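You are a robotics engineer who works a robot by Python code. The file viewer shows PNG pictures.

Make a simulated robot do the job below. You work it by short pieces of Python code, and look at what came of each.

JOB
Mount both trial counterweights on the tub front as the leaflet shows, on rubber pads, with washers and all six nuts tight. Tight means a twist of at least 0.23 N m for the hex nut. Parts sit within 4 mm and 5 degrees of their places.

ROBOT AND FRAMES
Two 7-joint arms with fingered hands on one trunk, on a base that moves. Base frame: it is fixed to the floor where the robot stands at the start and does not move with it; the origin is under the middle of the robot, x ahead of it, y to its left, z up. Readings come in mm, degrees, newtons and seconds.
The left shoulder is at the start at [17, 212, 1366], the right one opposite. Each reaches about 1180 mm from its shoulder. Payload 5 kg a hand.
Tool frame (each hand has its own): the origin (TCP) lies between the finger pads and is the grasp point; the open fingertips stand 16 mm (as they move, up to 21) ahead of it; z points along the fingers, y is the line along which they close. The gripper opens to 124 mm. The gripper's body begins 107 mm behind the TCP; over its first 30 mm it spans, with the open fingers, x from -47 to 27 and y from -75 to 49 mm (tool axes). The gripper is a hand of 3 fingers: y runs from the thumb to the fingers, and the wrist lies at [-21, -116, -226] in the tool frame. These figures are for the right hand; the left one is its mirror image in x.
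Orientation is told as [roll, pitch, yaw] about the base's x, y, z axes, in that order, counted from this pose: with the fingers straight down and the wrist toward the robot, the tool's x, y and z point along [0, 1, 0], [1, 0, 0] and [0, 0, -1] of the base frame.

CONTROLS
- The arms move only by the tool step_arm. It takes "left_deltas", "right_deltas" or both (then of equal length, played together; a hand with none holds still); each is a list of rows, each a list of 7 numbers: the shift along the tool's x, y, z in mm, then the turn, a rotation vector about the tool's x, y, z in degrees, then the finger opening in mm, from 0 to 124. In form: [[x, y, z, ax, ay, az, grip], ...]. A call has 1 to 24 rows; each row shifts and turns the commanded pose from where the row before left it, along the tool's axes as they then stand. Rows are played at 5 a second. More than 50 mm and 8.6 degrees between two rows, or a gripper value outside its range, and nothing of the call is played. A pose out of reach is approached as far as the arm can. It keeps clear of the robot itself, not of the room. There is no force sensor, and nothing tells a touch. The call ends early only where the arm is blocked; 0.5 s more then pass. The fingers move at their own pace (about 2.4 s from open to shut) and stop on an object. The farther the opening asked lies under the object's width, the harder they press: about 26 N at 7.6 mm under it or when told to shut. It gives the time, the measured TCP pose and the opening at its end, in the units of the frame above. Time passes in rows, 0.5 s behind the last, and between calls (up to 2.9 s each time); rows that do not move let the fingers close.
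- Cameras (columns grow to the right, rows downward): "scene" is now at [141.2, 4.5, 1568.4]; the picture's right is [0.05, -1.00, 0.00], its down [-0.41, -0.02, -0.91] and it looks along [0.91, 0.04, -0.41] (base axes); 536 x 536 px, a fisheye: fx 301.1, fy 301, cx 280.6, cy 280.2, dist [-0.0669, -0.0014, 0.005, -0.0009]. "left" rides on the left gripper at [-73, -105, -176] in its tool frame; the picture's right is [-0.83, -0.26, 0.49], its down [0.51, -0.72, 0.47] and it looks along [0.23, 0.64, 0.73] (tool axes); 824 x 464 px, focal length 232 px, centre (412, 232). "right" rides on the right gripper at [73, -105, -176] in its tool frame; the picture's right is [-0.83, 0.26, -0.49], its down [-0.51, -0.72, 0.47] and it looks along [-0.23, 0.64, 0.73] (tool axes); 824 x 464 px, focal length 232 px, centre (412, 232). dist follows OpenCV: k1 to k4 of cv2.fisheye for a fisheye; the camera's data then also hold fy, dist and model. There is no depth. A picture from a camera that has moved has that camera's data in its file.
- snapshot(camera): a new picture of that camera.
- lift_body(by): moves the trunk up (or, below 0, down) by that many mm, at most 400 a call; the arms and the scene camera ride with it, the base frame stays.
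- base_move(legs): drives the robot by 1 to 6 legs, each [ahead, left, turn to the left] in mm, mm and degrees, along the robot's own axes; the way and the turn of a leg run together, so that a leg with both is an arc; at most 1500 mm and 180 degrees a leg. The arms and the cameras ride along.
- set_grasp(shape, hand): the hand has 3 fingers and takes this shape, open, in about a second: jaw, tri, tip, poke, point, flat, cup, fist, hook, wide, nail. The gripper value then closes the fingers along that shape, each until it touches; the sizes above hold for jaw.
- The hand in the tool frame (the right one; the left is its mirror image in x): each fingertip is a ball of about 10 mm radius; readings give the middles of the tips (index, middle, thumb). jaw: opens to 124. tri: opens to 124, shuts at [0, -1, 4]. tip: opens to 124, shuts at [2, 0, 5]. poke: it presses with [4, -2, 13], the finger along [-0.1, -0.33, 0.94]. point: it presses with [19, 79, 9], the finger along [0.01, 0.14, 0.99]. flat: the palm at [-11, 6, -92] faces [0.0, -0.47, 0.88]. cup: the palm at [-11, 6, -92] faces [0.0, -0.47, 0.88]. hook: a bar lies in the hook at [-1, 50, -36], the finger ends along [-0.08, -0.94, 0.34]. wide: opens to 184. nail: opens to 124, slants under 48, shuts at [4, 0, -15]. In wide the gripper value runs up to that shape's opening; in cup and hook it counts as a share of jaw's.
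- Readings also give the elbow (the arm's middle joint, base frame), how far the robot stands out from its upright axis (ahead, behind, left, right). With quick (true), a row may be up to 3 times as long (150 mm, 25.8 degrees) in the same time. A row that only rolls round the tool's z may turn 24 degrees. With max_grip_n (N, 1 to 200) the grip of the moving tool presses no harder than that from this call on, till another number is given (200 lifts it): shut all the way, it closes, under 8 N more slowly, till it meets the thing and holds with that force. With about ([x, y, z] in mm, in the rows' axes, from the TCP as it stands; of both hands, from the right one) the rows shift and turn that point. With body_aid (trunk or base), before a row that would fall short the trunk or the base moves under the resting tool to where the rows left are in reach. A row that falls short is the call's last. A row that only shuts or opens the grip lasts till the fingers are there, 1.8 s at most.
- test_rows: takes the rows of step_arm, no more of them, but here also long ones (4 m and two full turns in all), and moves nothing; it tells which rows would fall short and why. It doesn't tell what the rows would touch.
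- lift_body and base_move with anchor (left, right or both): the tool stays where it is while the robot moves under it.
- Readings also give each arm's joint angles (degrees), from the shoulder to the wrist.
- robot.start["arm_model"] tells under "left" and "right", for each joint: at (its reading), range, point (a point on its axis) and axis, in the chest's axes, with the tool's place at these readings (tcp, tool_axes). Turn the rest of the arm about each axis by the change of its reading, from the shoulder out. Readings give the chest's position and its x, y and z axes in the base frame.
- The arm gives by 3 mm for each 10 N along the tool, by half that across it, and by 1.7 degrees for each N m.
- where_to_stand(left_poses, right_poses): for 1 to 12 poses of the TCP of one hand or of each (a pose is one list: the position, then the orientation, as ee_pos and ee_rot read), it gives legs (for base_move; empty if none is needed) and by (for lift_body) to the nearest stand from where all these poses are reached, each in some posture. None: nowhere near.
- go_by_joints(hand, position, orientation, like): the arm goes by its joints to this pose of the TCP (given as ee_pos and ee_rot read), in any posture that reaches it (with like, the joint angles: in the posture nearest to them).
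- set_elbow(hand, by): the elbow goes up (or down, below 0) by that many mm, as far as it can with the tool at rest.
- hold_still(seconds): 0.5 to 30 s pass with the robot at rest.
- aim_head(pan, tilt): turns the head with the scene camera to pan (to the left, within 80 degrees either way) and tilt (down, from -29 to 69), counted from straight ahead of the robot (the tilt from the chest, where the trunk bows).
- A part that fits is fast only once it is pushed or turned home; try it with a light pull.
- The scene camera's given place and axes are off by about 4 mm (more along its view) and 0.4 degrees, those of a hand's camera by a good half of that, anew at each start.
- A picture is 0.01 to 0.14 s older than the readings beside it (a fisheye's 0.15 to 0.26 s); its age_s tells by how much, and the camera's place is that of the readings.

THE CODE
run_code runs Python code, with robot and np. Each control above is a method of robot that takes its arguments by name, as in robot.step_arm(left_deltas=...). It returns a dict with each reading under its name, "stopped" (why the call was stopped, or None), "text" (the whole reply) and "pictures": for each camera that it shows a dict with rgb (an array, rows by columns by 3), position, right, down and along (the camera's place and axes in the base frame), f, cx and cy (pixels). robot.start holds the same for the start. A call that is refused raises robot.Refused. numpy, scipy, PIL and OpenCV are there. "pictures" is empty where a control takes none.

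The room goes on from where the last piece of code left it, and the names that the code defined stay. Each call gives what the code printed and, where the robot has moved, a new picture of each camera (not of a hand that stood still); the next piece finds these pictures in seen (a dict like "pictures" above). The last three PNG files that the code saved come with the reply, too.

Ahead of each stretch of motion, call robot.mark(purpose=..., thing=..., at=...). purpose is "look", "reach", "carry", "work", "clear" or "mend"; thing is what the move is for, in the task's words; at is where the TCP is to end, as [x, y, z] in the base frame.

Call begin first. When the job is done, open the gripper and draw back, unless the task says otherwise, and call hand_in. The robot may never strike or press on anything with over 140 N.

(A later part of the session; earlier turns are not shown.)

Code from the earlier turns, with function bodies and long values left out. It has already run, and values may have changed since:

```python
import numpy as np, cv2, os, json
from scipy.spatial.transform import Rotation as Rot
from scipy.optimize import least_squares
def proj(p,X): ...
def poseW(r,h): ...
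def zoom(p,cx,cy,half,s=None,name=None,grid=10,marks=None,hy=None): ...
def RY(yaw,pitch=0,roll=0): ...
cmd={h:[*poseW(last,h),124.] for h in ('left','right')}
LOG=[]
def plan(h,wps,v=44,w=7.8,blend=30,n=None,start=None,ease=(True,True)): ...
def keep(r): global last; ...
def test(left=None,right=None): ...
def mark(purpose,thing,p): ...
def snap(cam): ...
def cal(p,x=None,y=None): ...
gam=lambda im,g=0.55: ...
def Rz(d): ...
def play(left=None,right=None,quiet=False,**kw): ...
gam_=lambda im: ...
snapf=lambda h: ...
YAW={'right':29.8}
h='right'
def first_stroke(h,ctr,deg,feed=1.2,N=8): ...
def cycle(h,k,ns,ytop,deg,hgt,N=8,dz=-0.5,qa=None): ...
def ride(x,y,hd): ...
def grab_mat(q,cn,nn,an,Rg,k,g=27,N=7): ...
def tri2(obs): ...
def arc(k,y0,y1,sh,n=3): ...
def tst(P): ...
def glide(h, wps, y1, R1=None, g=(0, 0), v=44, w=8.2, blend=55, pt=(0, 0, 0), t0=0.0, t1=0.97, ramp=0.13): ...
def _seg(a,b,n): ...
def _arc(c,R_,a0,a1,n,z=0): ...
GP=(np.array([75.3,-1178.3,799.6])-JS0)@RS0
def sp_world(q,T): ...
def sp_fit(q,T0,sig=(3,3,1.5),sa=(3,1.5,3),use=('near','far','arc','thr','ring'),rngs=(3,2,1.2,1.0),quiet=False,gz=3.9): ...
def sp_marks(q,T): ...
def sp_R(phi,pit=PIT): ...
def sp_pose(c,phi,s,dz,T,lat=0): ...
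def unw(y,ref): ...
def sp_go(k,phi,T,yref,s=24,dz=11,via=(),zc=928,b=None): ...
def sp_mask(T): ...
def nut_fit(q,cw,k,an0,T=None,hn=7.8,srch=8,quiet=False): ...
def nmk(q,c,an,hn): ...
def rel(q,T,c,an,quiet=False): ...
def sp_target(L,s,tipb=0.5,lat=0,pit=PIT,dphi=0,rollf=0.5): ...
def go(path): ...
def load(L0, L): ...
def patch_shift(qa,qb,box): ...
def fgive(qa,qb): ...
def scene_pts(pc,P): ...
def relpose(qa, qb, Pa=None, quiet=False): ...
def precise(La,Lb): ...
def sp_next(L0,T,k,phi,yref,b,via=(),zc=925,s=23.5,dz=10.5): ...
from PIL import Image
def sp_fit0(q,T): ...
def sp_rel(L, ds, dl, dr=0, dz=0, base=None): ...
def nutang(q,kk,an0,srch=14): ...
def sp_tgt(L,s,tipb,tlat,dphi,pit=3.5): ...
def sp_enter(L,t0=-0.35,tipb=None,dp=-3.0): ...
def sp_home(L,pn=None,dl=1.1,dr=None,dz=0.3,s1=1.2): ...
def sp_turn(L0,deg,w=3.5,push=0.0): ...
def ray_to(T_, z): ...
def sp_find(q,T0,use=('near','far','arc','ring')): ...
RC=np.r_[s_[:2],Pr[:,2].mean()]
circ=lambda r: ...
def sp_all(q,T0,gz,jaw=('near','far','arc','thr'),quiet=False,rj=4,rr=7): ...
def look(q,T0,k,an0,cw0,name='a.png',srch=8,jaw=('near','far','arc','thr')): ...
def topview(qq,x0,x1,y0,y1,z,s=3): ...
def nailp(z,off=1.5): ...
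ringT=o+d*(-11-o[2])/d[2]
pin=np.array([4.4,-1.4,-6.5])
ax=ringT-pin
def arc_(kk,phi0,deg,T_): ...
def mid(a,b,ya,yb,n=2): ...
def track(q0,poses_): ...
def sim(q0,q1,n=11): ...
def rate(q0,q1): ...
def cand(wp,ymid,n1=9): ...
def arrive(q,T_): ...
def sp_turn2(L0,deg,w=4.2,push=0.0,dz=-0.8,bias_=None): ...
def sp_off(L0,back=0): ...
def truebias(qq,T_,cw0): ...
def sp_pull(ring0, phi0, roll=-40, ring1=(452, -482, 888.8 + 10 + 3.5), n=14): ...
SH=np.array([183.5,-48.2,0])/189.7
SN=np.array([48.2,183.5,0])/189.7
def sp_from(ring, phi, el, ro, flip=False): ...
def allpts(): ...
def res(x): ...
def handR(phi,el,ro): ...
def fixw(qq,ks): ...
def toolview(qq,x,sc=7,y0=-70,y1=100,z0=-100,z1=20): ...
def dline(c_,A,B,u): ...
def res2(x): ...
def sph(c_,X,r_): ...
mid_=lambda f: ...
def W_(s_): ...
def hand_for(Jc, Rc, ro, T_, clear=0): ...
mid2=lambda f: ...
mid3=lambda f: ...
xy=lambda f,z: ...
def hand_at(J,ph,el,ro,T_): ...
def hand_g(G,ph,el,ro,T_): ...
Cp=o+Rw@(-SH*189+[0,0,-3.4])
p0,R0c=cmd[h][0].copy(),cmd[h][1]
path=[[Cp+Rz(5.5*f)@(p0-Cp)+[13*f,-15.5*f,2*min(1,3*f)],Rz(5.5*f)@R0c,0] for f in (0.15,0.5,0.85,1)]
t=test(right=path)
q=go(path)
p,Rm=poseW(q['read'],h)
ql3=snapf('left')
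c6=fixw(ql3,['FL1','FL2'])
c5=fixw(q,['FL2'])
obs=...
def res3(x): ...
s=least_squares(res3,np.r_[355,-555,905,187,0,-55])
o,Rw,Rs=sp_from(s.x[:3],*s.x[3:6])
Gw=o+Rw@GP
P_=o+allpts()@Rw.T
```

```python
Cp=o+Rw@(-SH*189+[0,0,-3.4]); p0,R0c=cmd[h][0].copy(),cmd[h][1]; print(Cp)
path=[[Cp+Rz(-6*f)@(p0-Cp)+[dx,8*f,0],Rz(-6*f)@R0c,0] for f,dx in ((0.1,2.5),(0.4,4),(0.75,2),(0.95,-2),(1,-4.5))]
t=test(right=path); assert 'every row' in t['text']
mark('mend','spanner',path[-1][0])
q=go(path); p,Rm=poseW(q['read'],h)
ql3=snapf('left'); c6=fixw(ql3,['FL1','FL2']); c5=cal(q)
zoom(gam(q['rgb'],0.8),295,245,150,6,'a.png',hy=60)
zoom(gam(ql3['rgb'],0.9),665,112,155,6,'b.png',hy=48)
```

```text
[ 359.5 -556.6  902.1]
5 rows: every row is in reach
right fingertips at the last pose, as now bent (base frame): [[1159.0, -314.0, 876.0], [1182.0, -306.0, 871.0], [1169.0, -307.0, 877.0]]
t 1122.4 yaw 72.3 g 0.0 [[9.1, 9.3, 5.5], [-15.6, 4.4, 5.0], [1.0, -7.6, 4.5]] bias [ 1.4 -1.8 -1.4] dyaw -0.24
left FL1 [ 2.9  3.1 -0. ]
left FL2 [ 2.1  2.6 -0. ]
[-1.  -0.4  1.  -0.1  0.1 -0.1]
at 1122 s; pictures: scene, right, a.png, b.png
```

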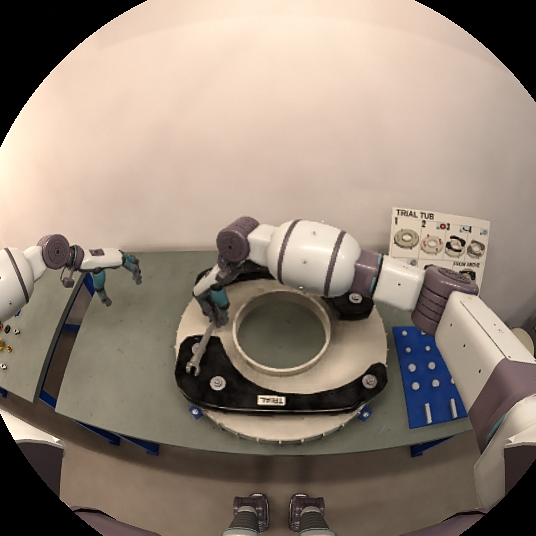

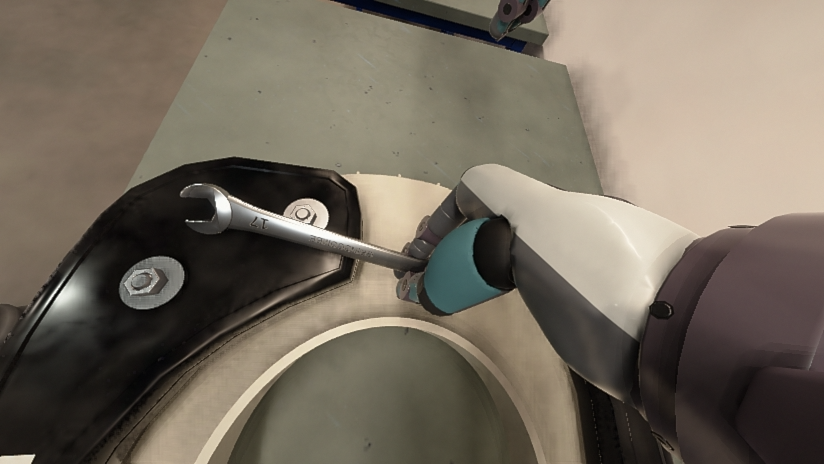

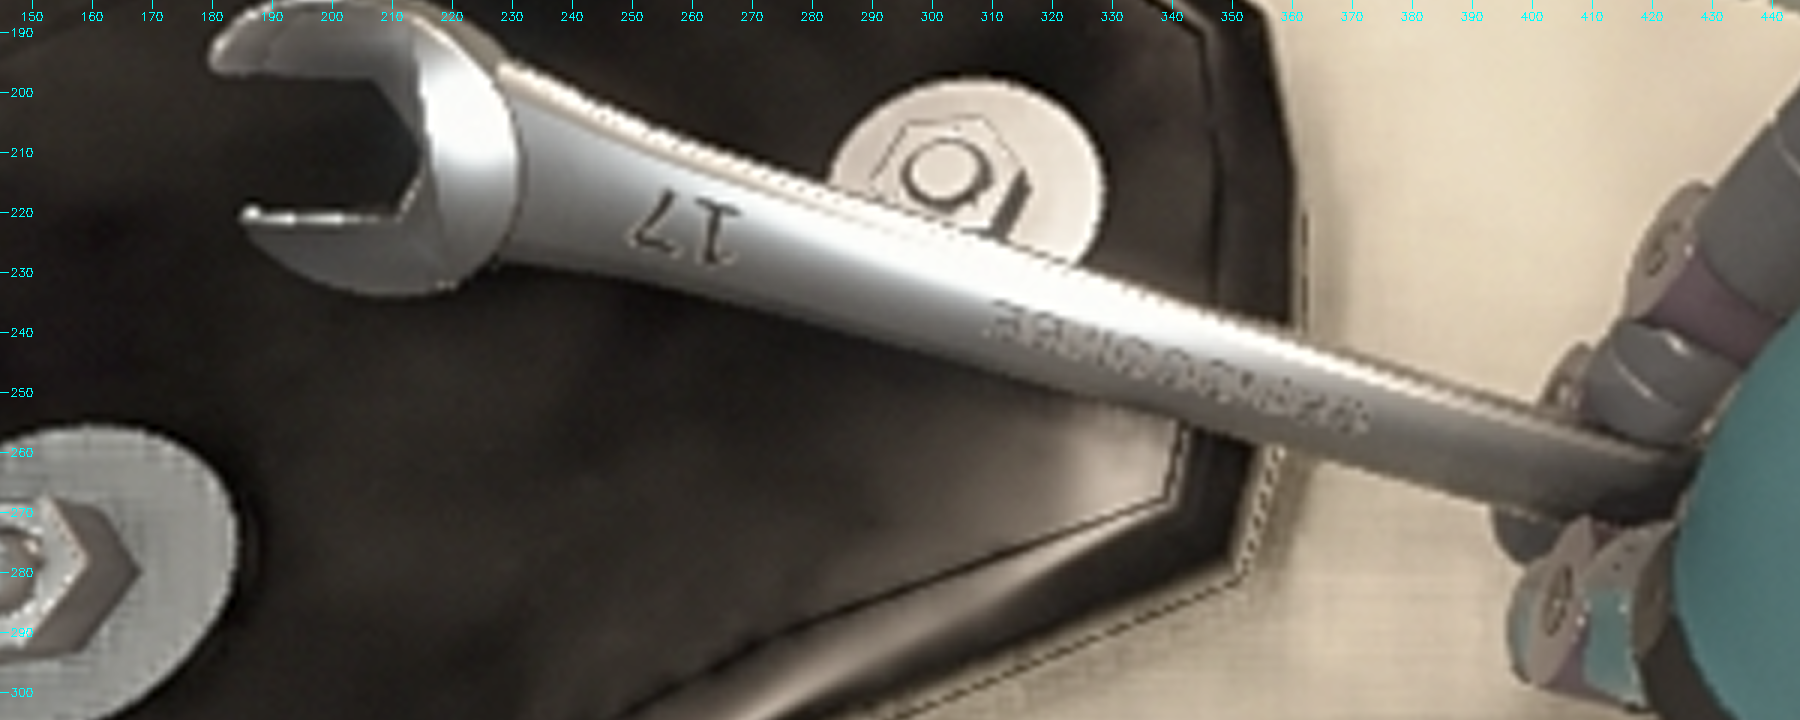

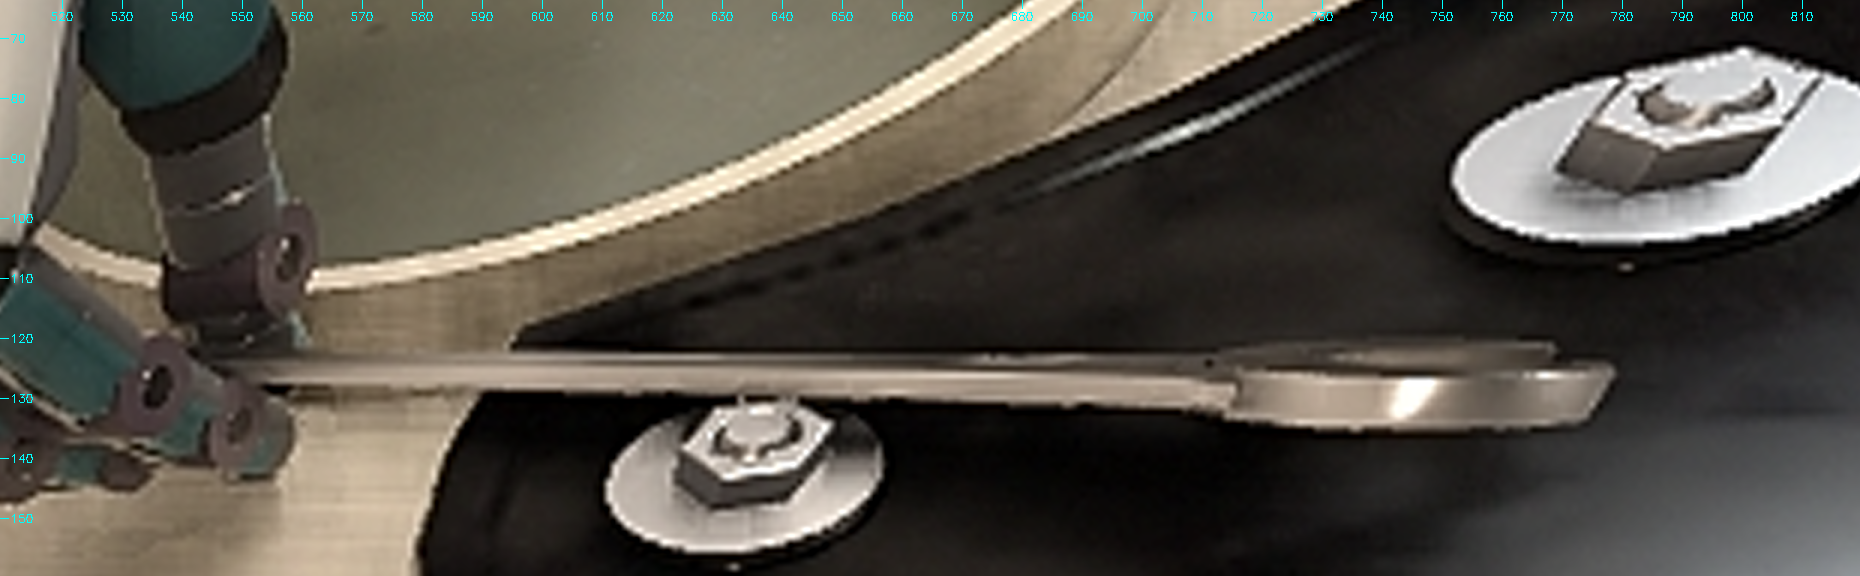

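```python
c5=fixw(q,['FL1'])
obs=[(c6,[12.9,-8.8,-6.9],(773.5,134)),(c6,[12.9,-8.8,0],(778.5,125.3)),(c6,[12.9,8.8,0],(768,121.5)),(c5,[-4.9,8.8,0],(210.8,221.5)),(c5,[-4.9,-8.8,0],(206.3,198)),(c5,[12.9,8.8,0],(185.5,220.8)),(c5,[12.9,-8.8,0],(180.5,196.7))]
def res3(x):
    o,Rw,_=sp_from(x[:3],*x[3:6]); e=[proj(c_,o+Rw@np.array(P,float))-u_ for c_,P,u_ in obs]
    def L(sg,z,a=50,b=175): return o+Rw@(-SH*a+SN*sg*W_(a)+[0,0,z]),o+Rw@(-SH*b+SN*sg*W_(b)+[0,0,z])
    e.append([dline(c5,*L(-1,-0.8),(340,238)),dline(c5,*L(-1,-0.8),(400,254.5)),dline(c5,*L(1,-0.8),(310,247.3)),dline(c5,*L(1,-0.8),(392,268.5)),dline(c6,*L(-1,-6),(570,128.3)),dline(c6,*L(-1,-6),(700,131))])
    return np.concatenate(e)
s=least_squares(res3,np.r_[355,-552,900,170,0,-35]); print(s.x,s.fun.round(1).tolist())
o,Rw,Rs=sp_from(s.x[:3],*s.x[3:6]); Gw=o+Rw@GP; print('jaw',o,'GP',Gw,'in tool',Rm.T@(Gw-p),(Rm.T@Rs).round(2).tolist())
P_=o+allpts()@Rw.T
zoom(gam(q['rgb'],0.9),305,235,140,6,'a.png',hy=60,marks=proj(c5,P_))
for X in np.array(q['read']['right_fingertips']):
    d=Rw.T@(p+Rm@X-o); print('tip: along',round(-d@SH,1),'across',round(d@SN,1),'off the middle plane',round(d[2]+3.4,1), (p+Rm@X).round(1))
print(p,Rm.round(2)); print('near edge of jaw',o+Rw@[0,18.5,-6.9],'shaft at 68',o+Rw@(-SH*68+[0,0,-3.4]),'105',o+Rw@(-SH*105+[0,0,-3.4]))
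qs=snap('scene'); zoom(gam_(qs['rgb']),205,340,55,9,'c.png',hy=55)
```

```text
right FL1 [ 0.3 -0.4 -0. ]
[-0.1  0.2  0.1  0.   0.  -0. ]
[ 353.6 -555.8  894.6  170.1   -3.   -37. ] [-0.9, -0.1, 0.1, -0.9, 0.8, 0.8, 0.2, -0.0, 0.3, 0.1, -0.1, -0.3, -0.4, 0.2, 1.1, -0.7, -1.2, 0.8, -0.3, 0.6]
jaw [ 167.  -522.4  903.3] GP [ 252.  -534.6  896.8] in tool [86.8 -6.3  0.3] [[0.96, -0.27, 0.02], [-0.15, -0.58, -0.8], [0.22, 0.77, -0.6]]
tip: along 162.2 across 14.8 off the middle plane -16.6 [ 325.3 -549.8  870.1]
tip: along 185.4 across 23.9 off the middle plane -12.7 [ 346.3 -563.1  866.5]
tip: along 167.7 across 26.0 off the middle plane -2.6 [ 327.9 -567.9  874.2]
[ 332.5 -560.4  875.9] [[-0.9  0.3 -0.3]
 [ 0.4  0.9 -0.2]
 [ 0.2 -0.3 -0.9]]
near edge of jaw [ 169.  -533.   886.8] shaft at 68 [ 234.1 -532.   897. ] 105 [ 270.5 -538.4  895.1]
at 1122 s; pictures: a.png, c.png
```

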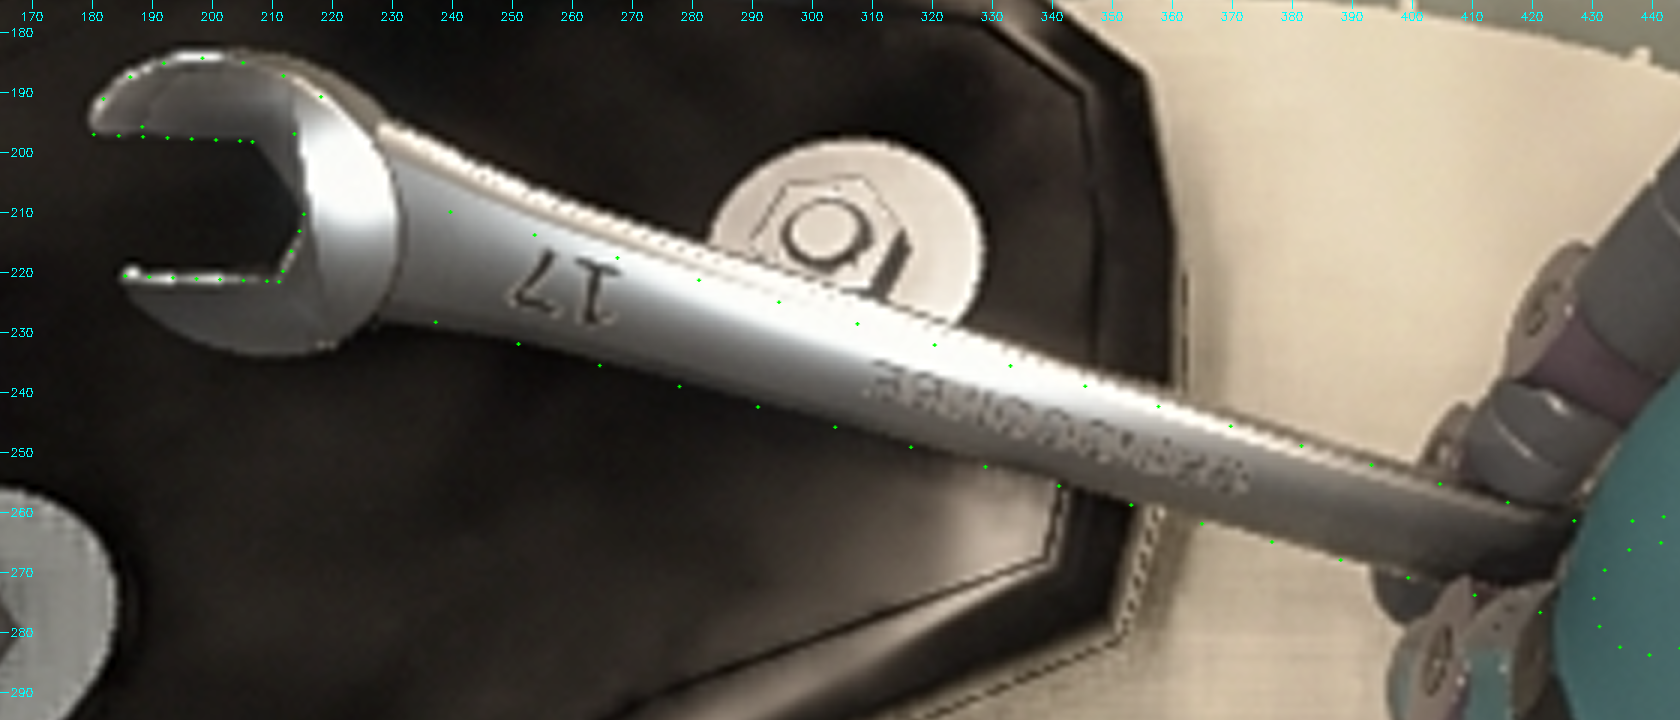

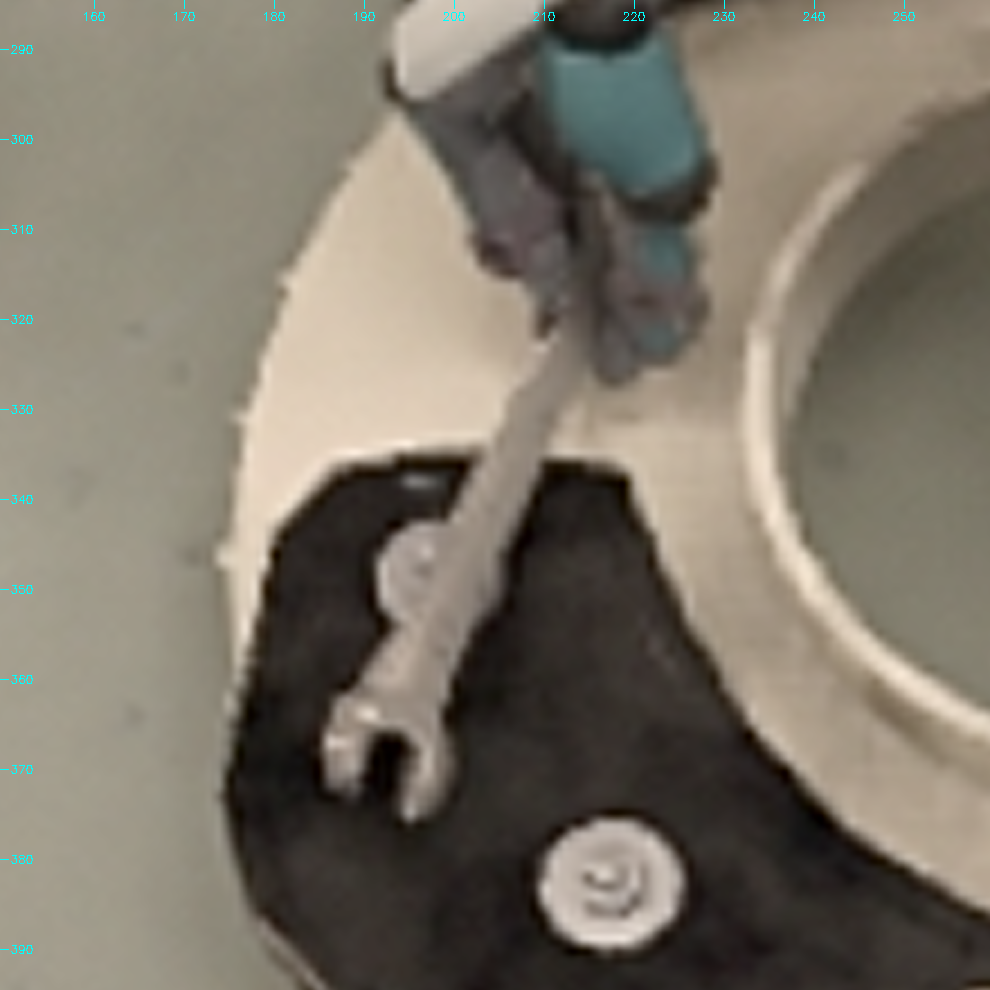

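```python
p0,R0c=cmd[h][0].copy(),cmd[h][1]
path=[[p0+np.array(d,float),R0c,g] for d,g in (((-2,-3.5,0.5),0),((-4,-7,0.5),0),((-4,-7,0),8),((-4,-6,0),16),((-3.5,-2.5,0.5),24),((-2.5,1.5,1.5),32),((-1.5,5.5,3),40),((-1,8,4),40))]
mark('mend','spanner',path[-1][0])
q=go(path); p,Rm=poseW(q['read'],h)
ql3=snapf('left'); c6=fixw(ql3,['FL1','FL2']); c5=cal(q)
zoom(gam(q['rgb'],0.8),310,250,155,6,'a.png',hy=75)
zoom(gam(ql3['rgb'],0.9),650,125,155,6,'b.png',hy=48)
```

```text
t 1124.8 yaw 72.3 g 40.8 [[8.2, 29.8, 5.1], [-15.9, 29.6, 4.2], [-1.4, -31.4, 3.4]] bias [ 1.6 -1.9  0.9] dyaw -0.29
left FL1 [ 2.9  3.  -0. ]
left FL2 [ 1.9  2.6 -0. ]
[-0.9 -0.2  1.1 -0.1  0.1 -0.2]
at 1125 s; pictures: scene, right, a.png, b.png
```

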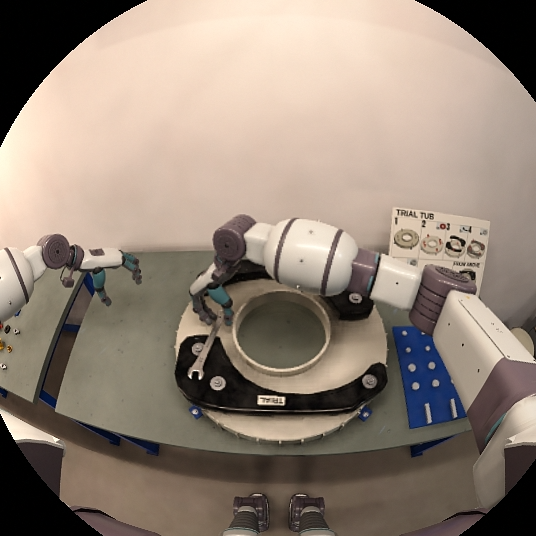

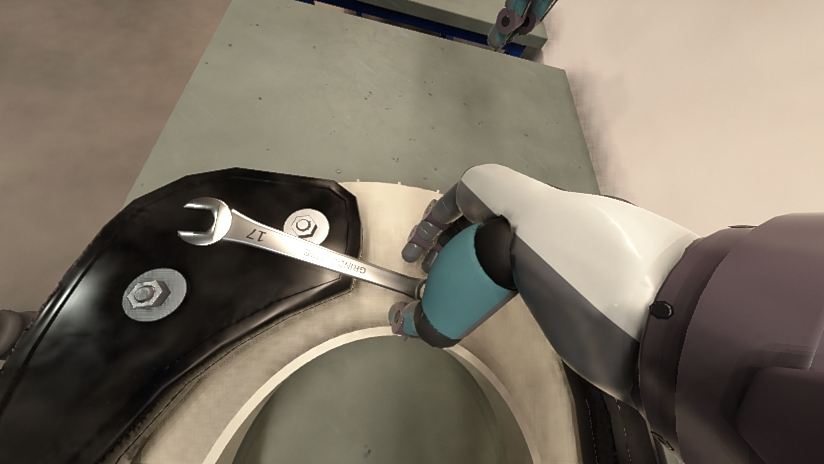

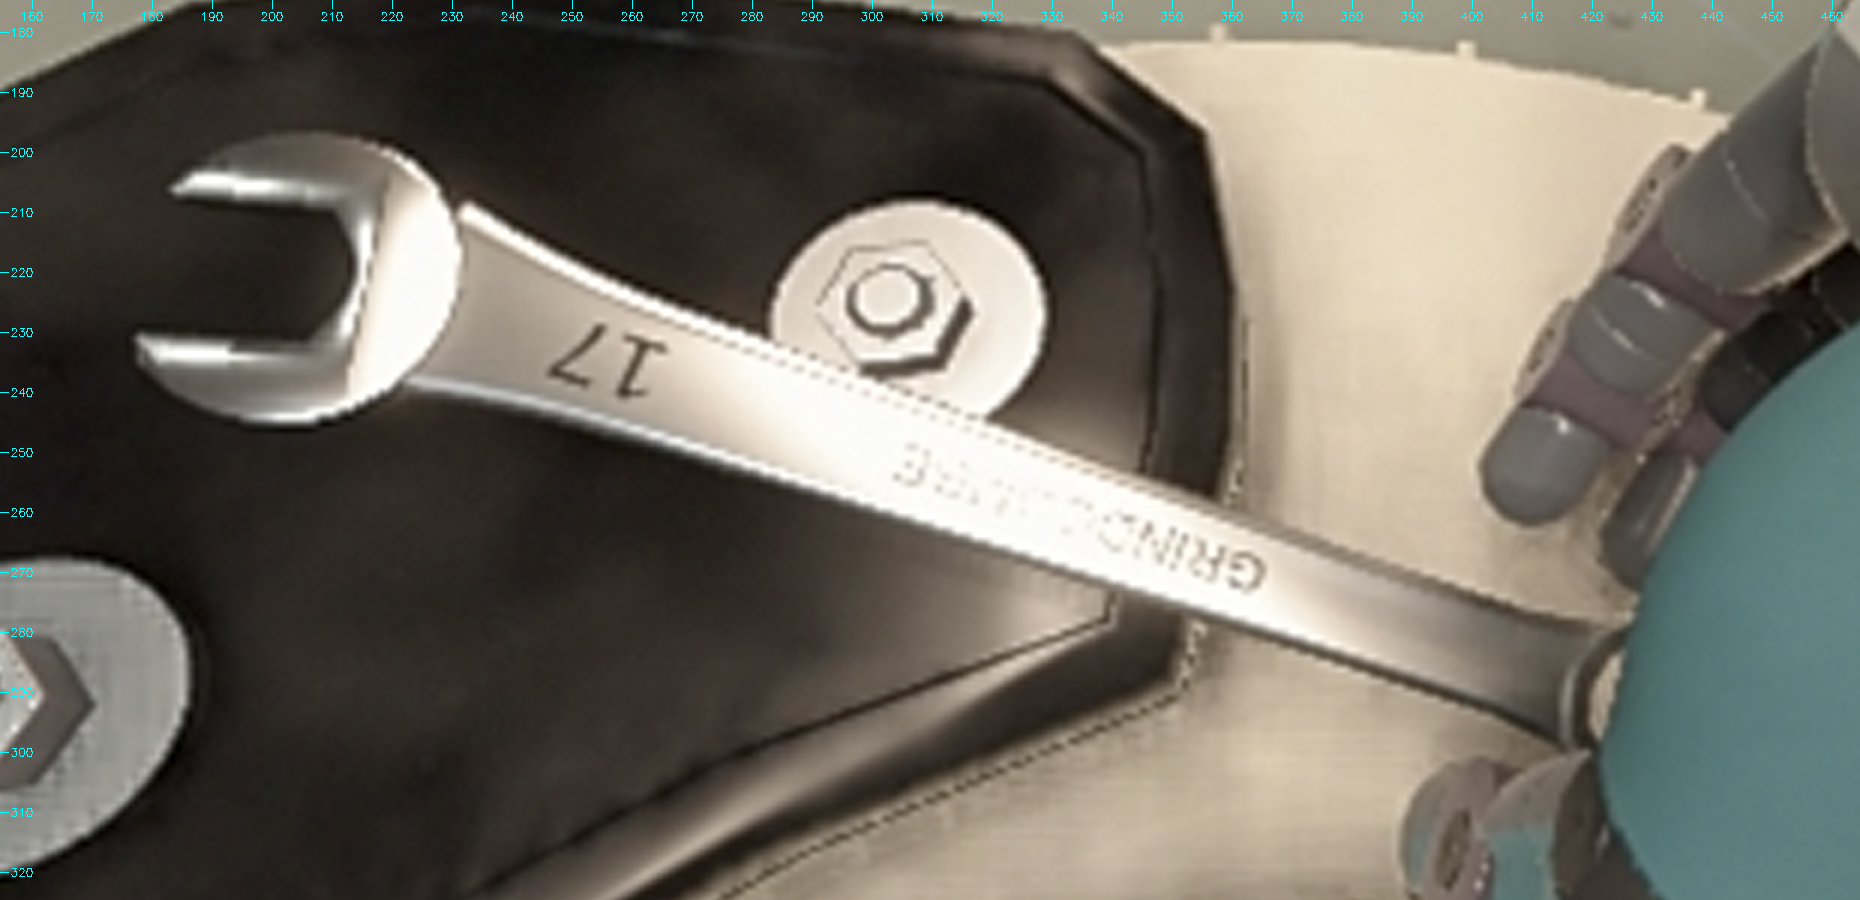

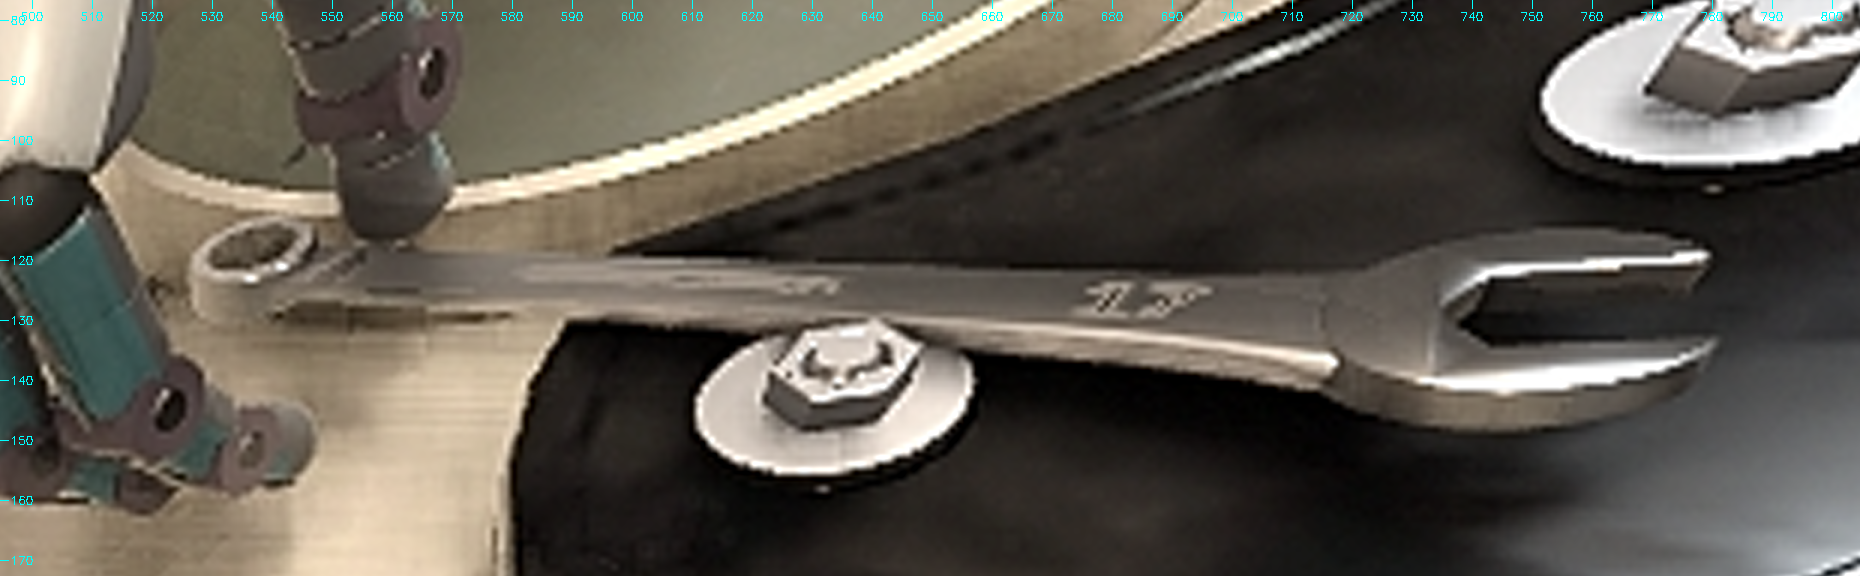

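```python
c5=fixw(q,['FL1'])
obs=[(c6,[12.9,-8.8,0],(781,133.3)),(c6,[12.9,8.8,0],(779.5,119.3)),(c6,RC,(538,118)),(c5,[-4.9,8.8,0],(206,232.3)),(c5,[-4.9,-8.8,0],(210,209.8)),(c5,[12.9,8.8,0],(178,230.5)),(c5,[12.9,-8.8,0],(183.5,207))]
def res3(x):
    o,Rw,_=sp_from(x[:3],*x[3:6]); e=[proj(c_,o+Rw@np.array(P,float))-u_ for c_,P,u_ in obs]
    def L(sg,z,a=60,b=165): return o+Rw@(-SH*a+SN*sg*W_(a)+[0,0,z]),o+Rw@(-SH*b+SN*sg*W_(b)+[0,0,z])
    e.append([dline(c5,*L(-1,-2),(340,252)),dline(c5,*L(-1,-2),(390,272)),dline(c5,*L(1,-3),(310,262.7)),dline(c5,*L(1,-3),(392,290))])
    return np.concatenate(e)
s=least_squares(res3,np.r_[350,-565,895,166,0,0]); print(s.x,s.fun.round(1).tolist())
o,Rw,Rs=sp_from(s.x[:3],*s.x[3:6]); Gw=o+Rw@GP; print('jaw',o,'GP',Gw)
P_=o+allpts()@Rw.T
zoom(gam(q['rgb'],1.2),305,250,140,6,'a.png',hy=65,marks=proj(c5,P_))
zoom(gam(ql3['rgb'],0.9),655,128,135,7,'b.png',hy=35,marks=proj(c6,P_))
for a in (0,70,86,95,105,150,190): print(a,(o+Rw@(-SH*a+[0,0,-3.4])).round(1),W_(a))
for X in np.array(q['read']['right_fingertips']): print((p+Rm@X).round(1))
im=topview(q,130,330,-620,-460,893,5); Image.fromarray(im).save('c.png')
print(nutang(q,'FL2',46.2), nutang(q,'FL1',45))
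```

```text
right FL1 [-0.4 -0.1 -0. ]
[ 0.2  0.1 -0.1  0.  -0.  -0. ]
[ 347.7 -563.2  892.1  166.9   -3.1  -10.1] [0.4, -0.5, 0.5, 0.8, -2.2, 0.0, -0.1, -0.5, 0.5, -0.4, 0.4, -0.7, 0.1, -0.0, -1.9, 0.1, -2.6, 1.8]
jaw [ 163.1 -520.   900.8] GP [ 247.  -538.1  893.2]
0 [ 163.1 -519.4  897.5] 11.019354838709678
70 [ 231.2 -535.2  893.7] 8.851612903225806
86 [ 246.7 -538.8  892.9] 8.356129032258064
95 [ 255.5 -540.9  892.4] 8.07741935483871
105 [ 265.2 -543.1  891.8] 7.767741935483871
150 [ 309.  -553.3  889.4] 6.374193548387097
190 [ 347.9 -562.4  887.3] 5.135483870967741
[ 331.6 -523.5  870.5]
[ 353.6 -532.3  866.1]
[ 322.7 -582.3  887.9]
nut off washer [-0.94, -0.14] flats 44.3 high 7.75 inl 54 / 64 of 64
nut off washer [-0.66, -0.6] flats 42.7 high 7.27 inl 51 / 64 of 64
[[[ 60  54  50]
  [ 60  54  48]
  [ 60  54  48]
  ...
  [ 45  39  36]
  [ 45  39  36]
  [ 45  39  36]]

 [[ 60  54  50]
  [ 60  54  50]
  [ 60  54  48]
  ...
  [ 45  38  35]
  [ 45  39  36]
  [ 45  39  36]]

 [[ 62  55  50]
  [ 60  55  50]
  [ 60  54  48]
  ...
  [ 45  38  35]
  [ 45  38  35]
  [ 45  38  36]]

 ...

 [[235 226 210]
  [236 226 210]
  [236 227 211]
  ...
  [143 132 117]
  [143 132 117]
  [143 132 117]]

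 [[235 226 209]
  [235 226 210]
  [236 226 210]
  ...
  [142 131 116]
  [142 131 116]
  [142 131 116]]

 [[235 225 209]
  [235 226 209]
  [235 226 210]
  ...
  [141 130 115]
  [141 130 115]
  [141 131 115]]] [[[ 38  36  31]
  [ 38  36  33]
  [ 38  36  33]
  ...
  [160 159 154]
  [162 161 156]
  [163 162 157]]

 [[ 38  36  33]
  [ 38  36  33]
  [ 39  36  33]
  ...
  [160 159 154]
  [162 161 156]
  [163 162 157]]

 [[ 38  36  33]
  [ 39  36  33]
  [ 39  36  33]
  ...
  [161 160 155]
  [162 161 156]
  [163 162 157]]

 ...

 [[145 146 141]
  [146 146 141]
  [146 146 142]
  ...
  [ 39  33  31]
  [ 39  35  31]
  [ 39  35  31]]

 [[144 145 140]
  [145 146 140]
  [145 146 141]
  ...
  [ 39  35  31]
  [ 39  35  33]
  [ 39  35  33]]

 [[144 145 139]
  [144 145 140]
  [145 145 140]
  ...
  [ 39  35  33]
  [ 39  35  33]
  [ 39  35  33]]]
at 1125 s; pictures: a.png, b.png, c.png
```

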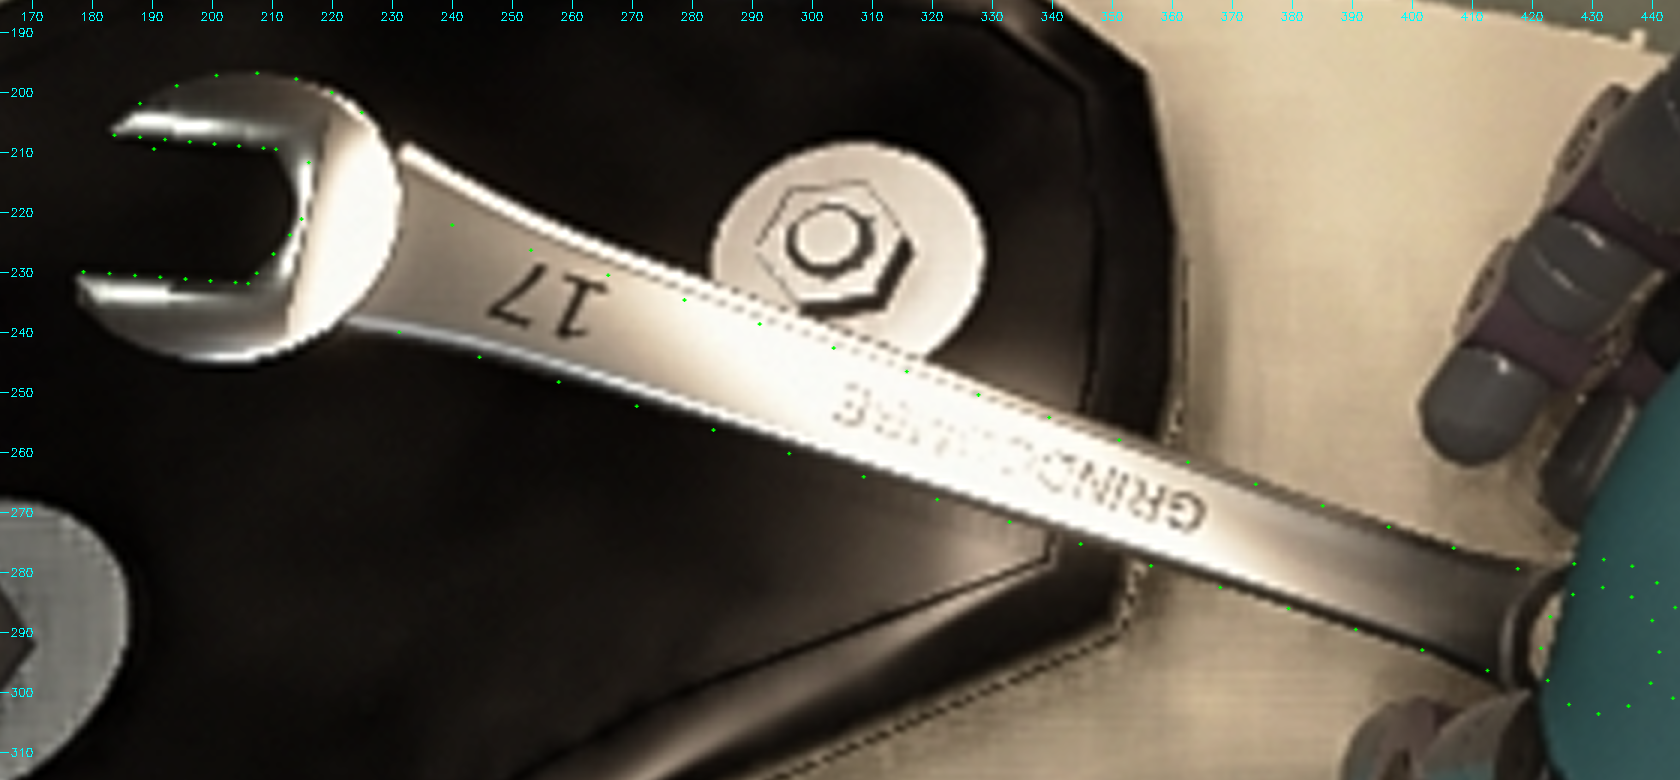

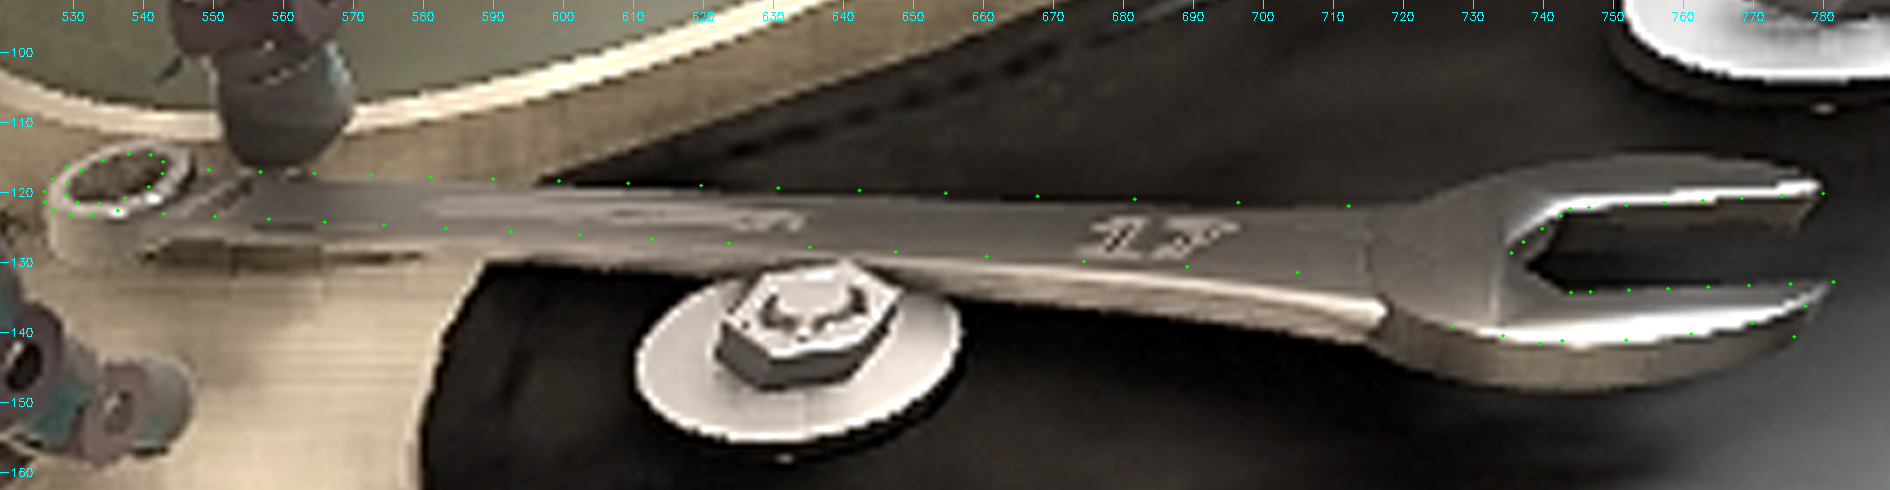

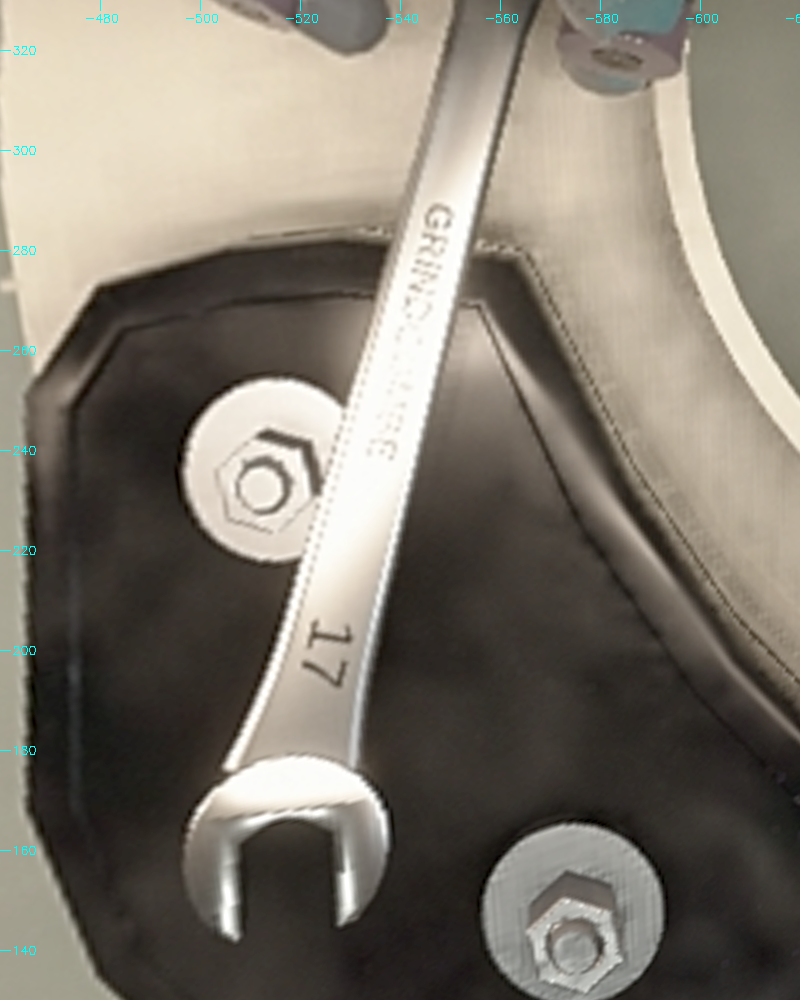

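```python
SPW=(o.copy(),Rw.copy()); PW=o+Rw@(-SH*98+[0,0,-3.4])+[0.1,0.5,0]; print('pinch',PW)
p0,R0c=cmd[h][0].copy(),cmd[h][1]; Rg=RY(72.4); sl=Rot.from_matrix(R0c.T@Rg).as_rotvec(); print(np.degrees(np.linalg.norm(sl)))
path=[[p0+np.array(d,float),R0c@Rot.from_rotvec(sl*f).as_matrix(),g] for d,f,g in (((0,0,7),0,44),((0,0,22),0.05,48),((-4,0,36),0.3,52),((-12,1,42),0.6,56),((-18,2,44),0.9,60),((-20,2,44),1,60))]
mark('mend','spanner',np.r_[PW[:2],885])
r=play(right=path,quiet=True); YAW[h]=72.4
r=robot.set_grasp(shape='nail',hand='right'); keep(r); cmd[h][2]=r['right_grip_width']
g0=PW-Rg@[4.0,-0.6,0]-np.array([1.6,-1.0,0]); g0[2]=897
P=plan(h,[(g0+[8,0,14],Rg,40),(g0,Rg,21)],n=10,blend=15)
for i,x in enumerate(P): P[i]=[x[0],x[1],21]
q=go(P); p,Rm=poseW(q['read'],h); c5=fixw(q,['FL1']); ql3=snapf('left'); c6=fixw(ql3,['FL1','FL2'])
tips=np.array([p+Rm@X for X in np.array(q['read']['right_fingertips'])]); print(p,tips.round(1))
P_=SPW[0]+allpts()@SPW[1].T
zoom(gam(q['rgb'],1.0),400,270,125,7,'a.png',hy=75,marks=proj(c5,P_))
zoom(gam(ql3['rgb'],0.9),640,118,125,7,'b.png',hy=45,marks=proj(c6,np.vstack([P_,tips])))
```

```text
pinch [ 258.5 -541.   892.2]
22.02761947727612
t 1130.4 yaw 72.4 g 21.1 [[5.1, 18.7, -15.2], [-12.8, -4.6, -57.2], [2.9, -22.0, -17.1]] bias [1.1 0.4 0.1] dyaw -0.15
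right FL1 [-0.6  1.1 -0. ]
[ 0.4 -0.8 -0.2 -0.1 -0.  -0. ]
left FL1 [ 2.9  3.  -0. ]
left FL2 [ 1.9  2.5 -0. ]
[-0.9 -0.1  1.1 -0.1  0.1 -0.2]
[ 262.1 -540.3  897.1] [[ 262.8 -521.   912.4]
 [ 272.5 -548.9  954.3]
 [ 252.5 -560.4  914. ]]
at 1130 s; pictures: scene, right, a.png, b.png
```

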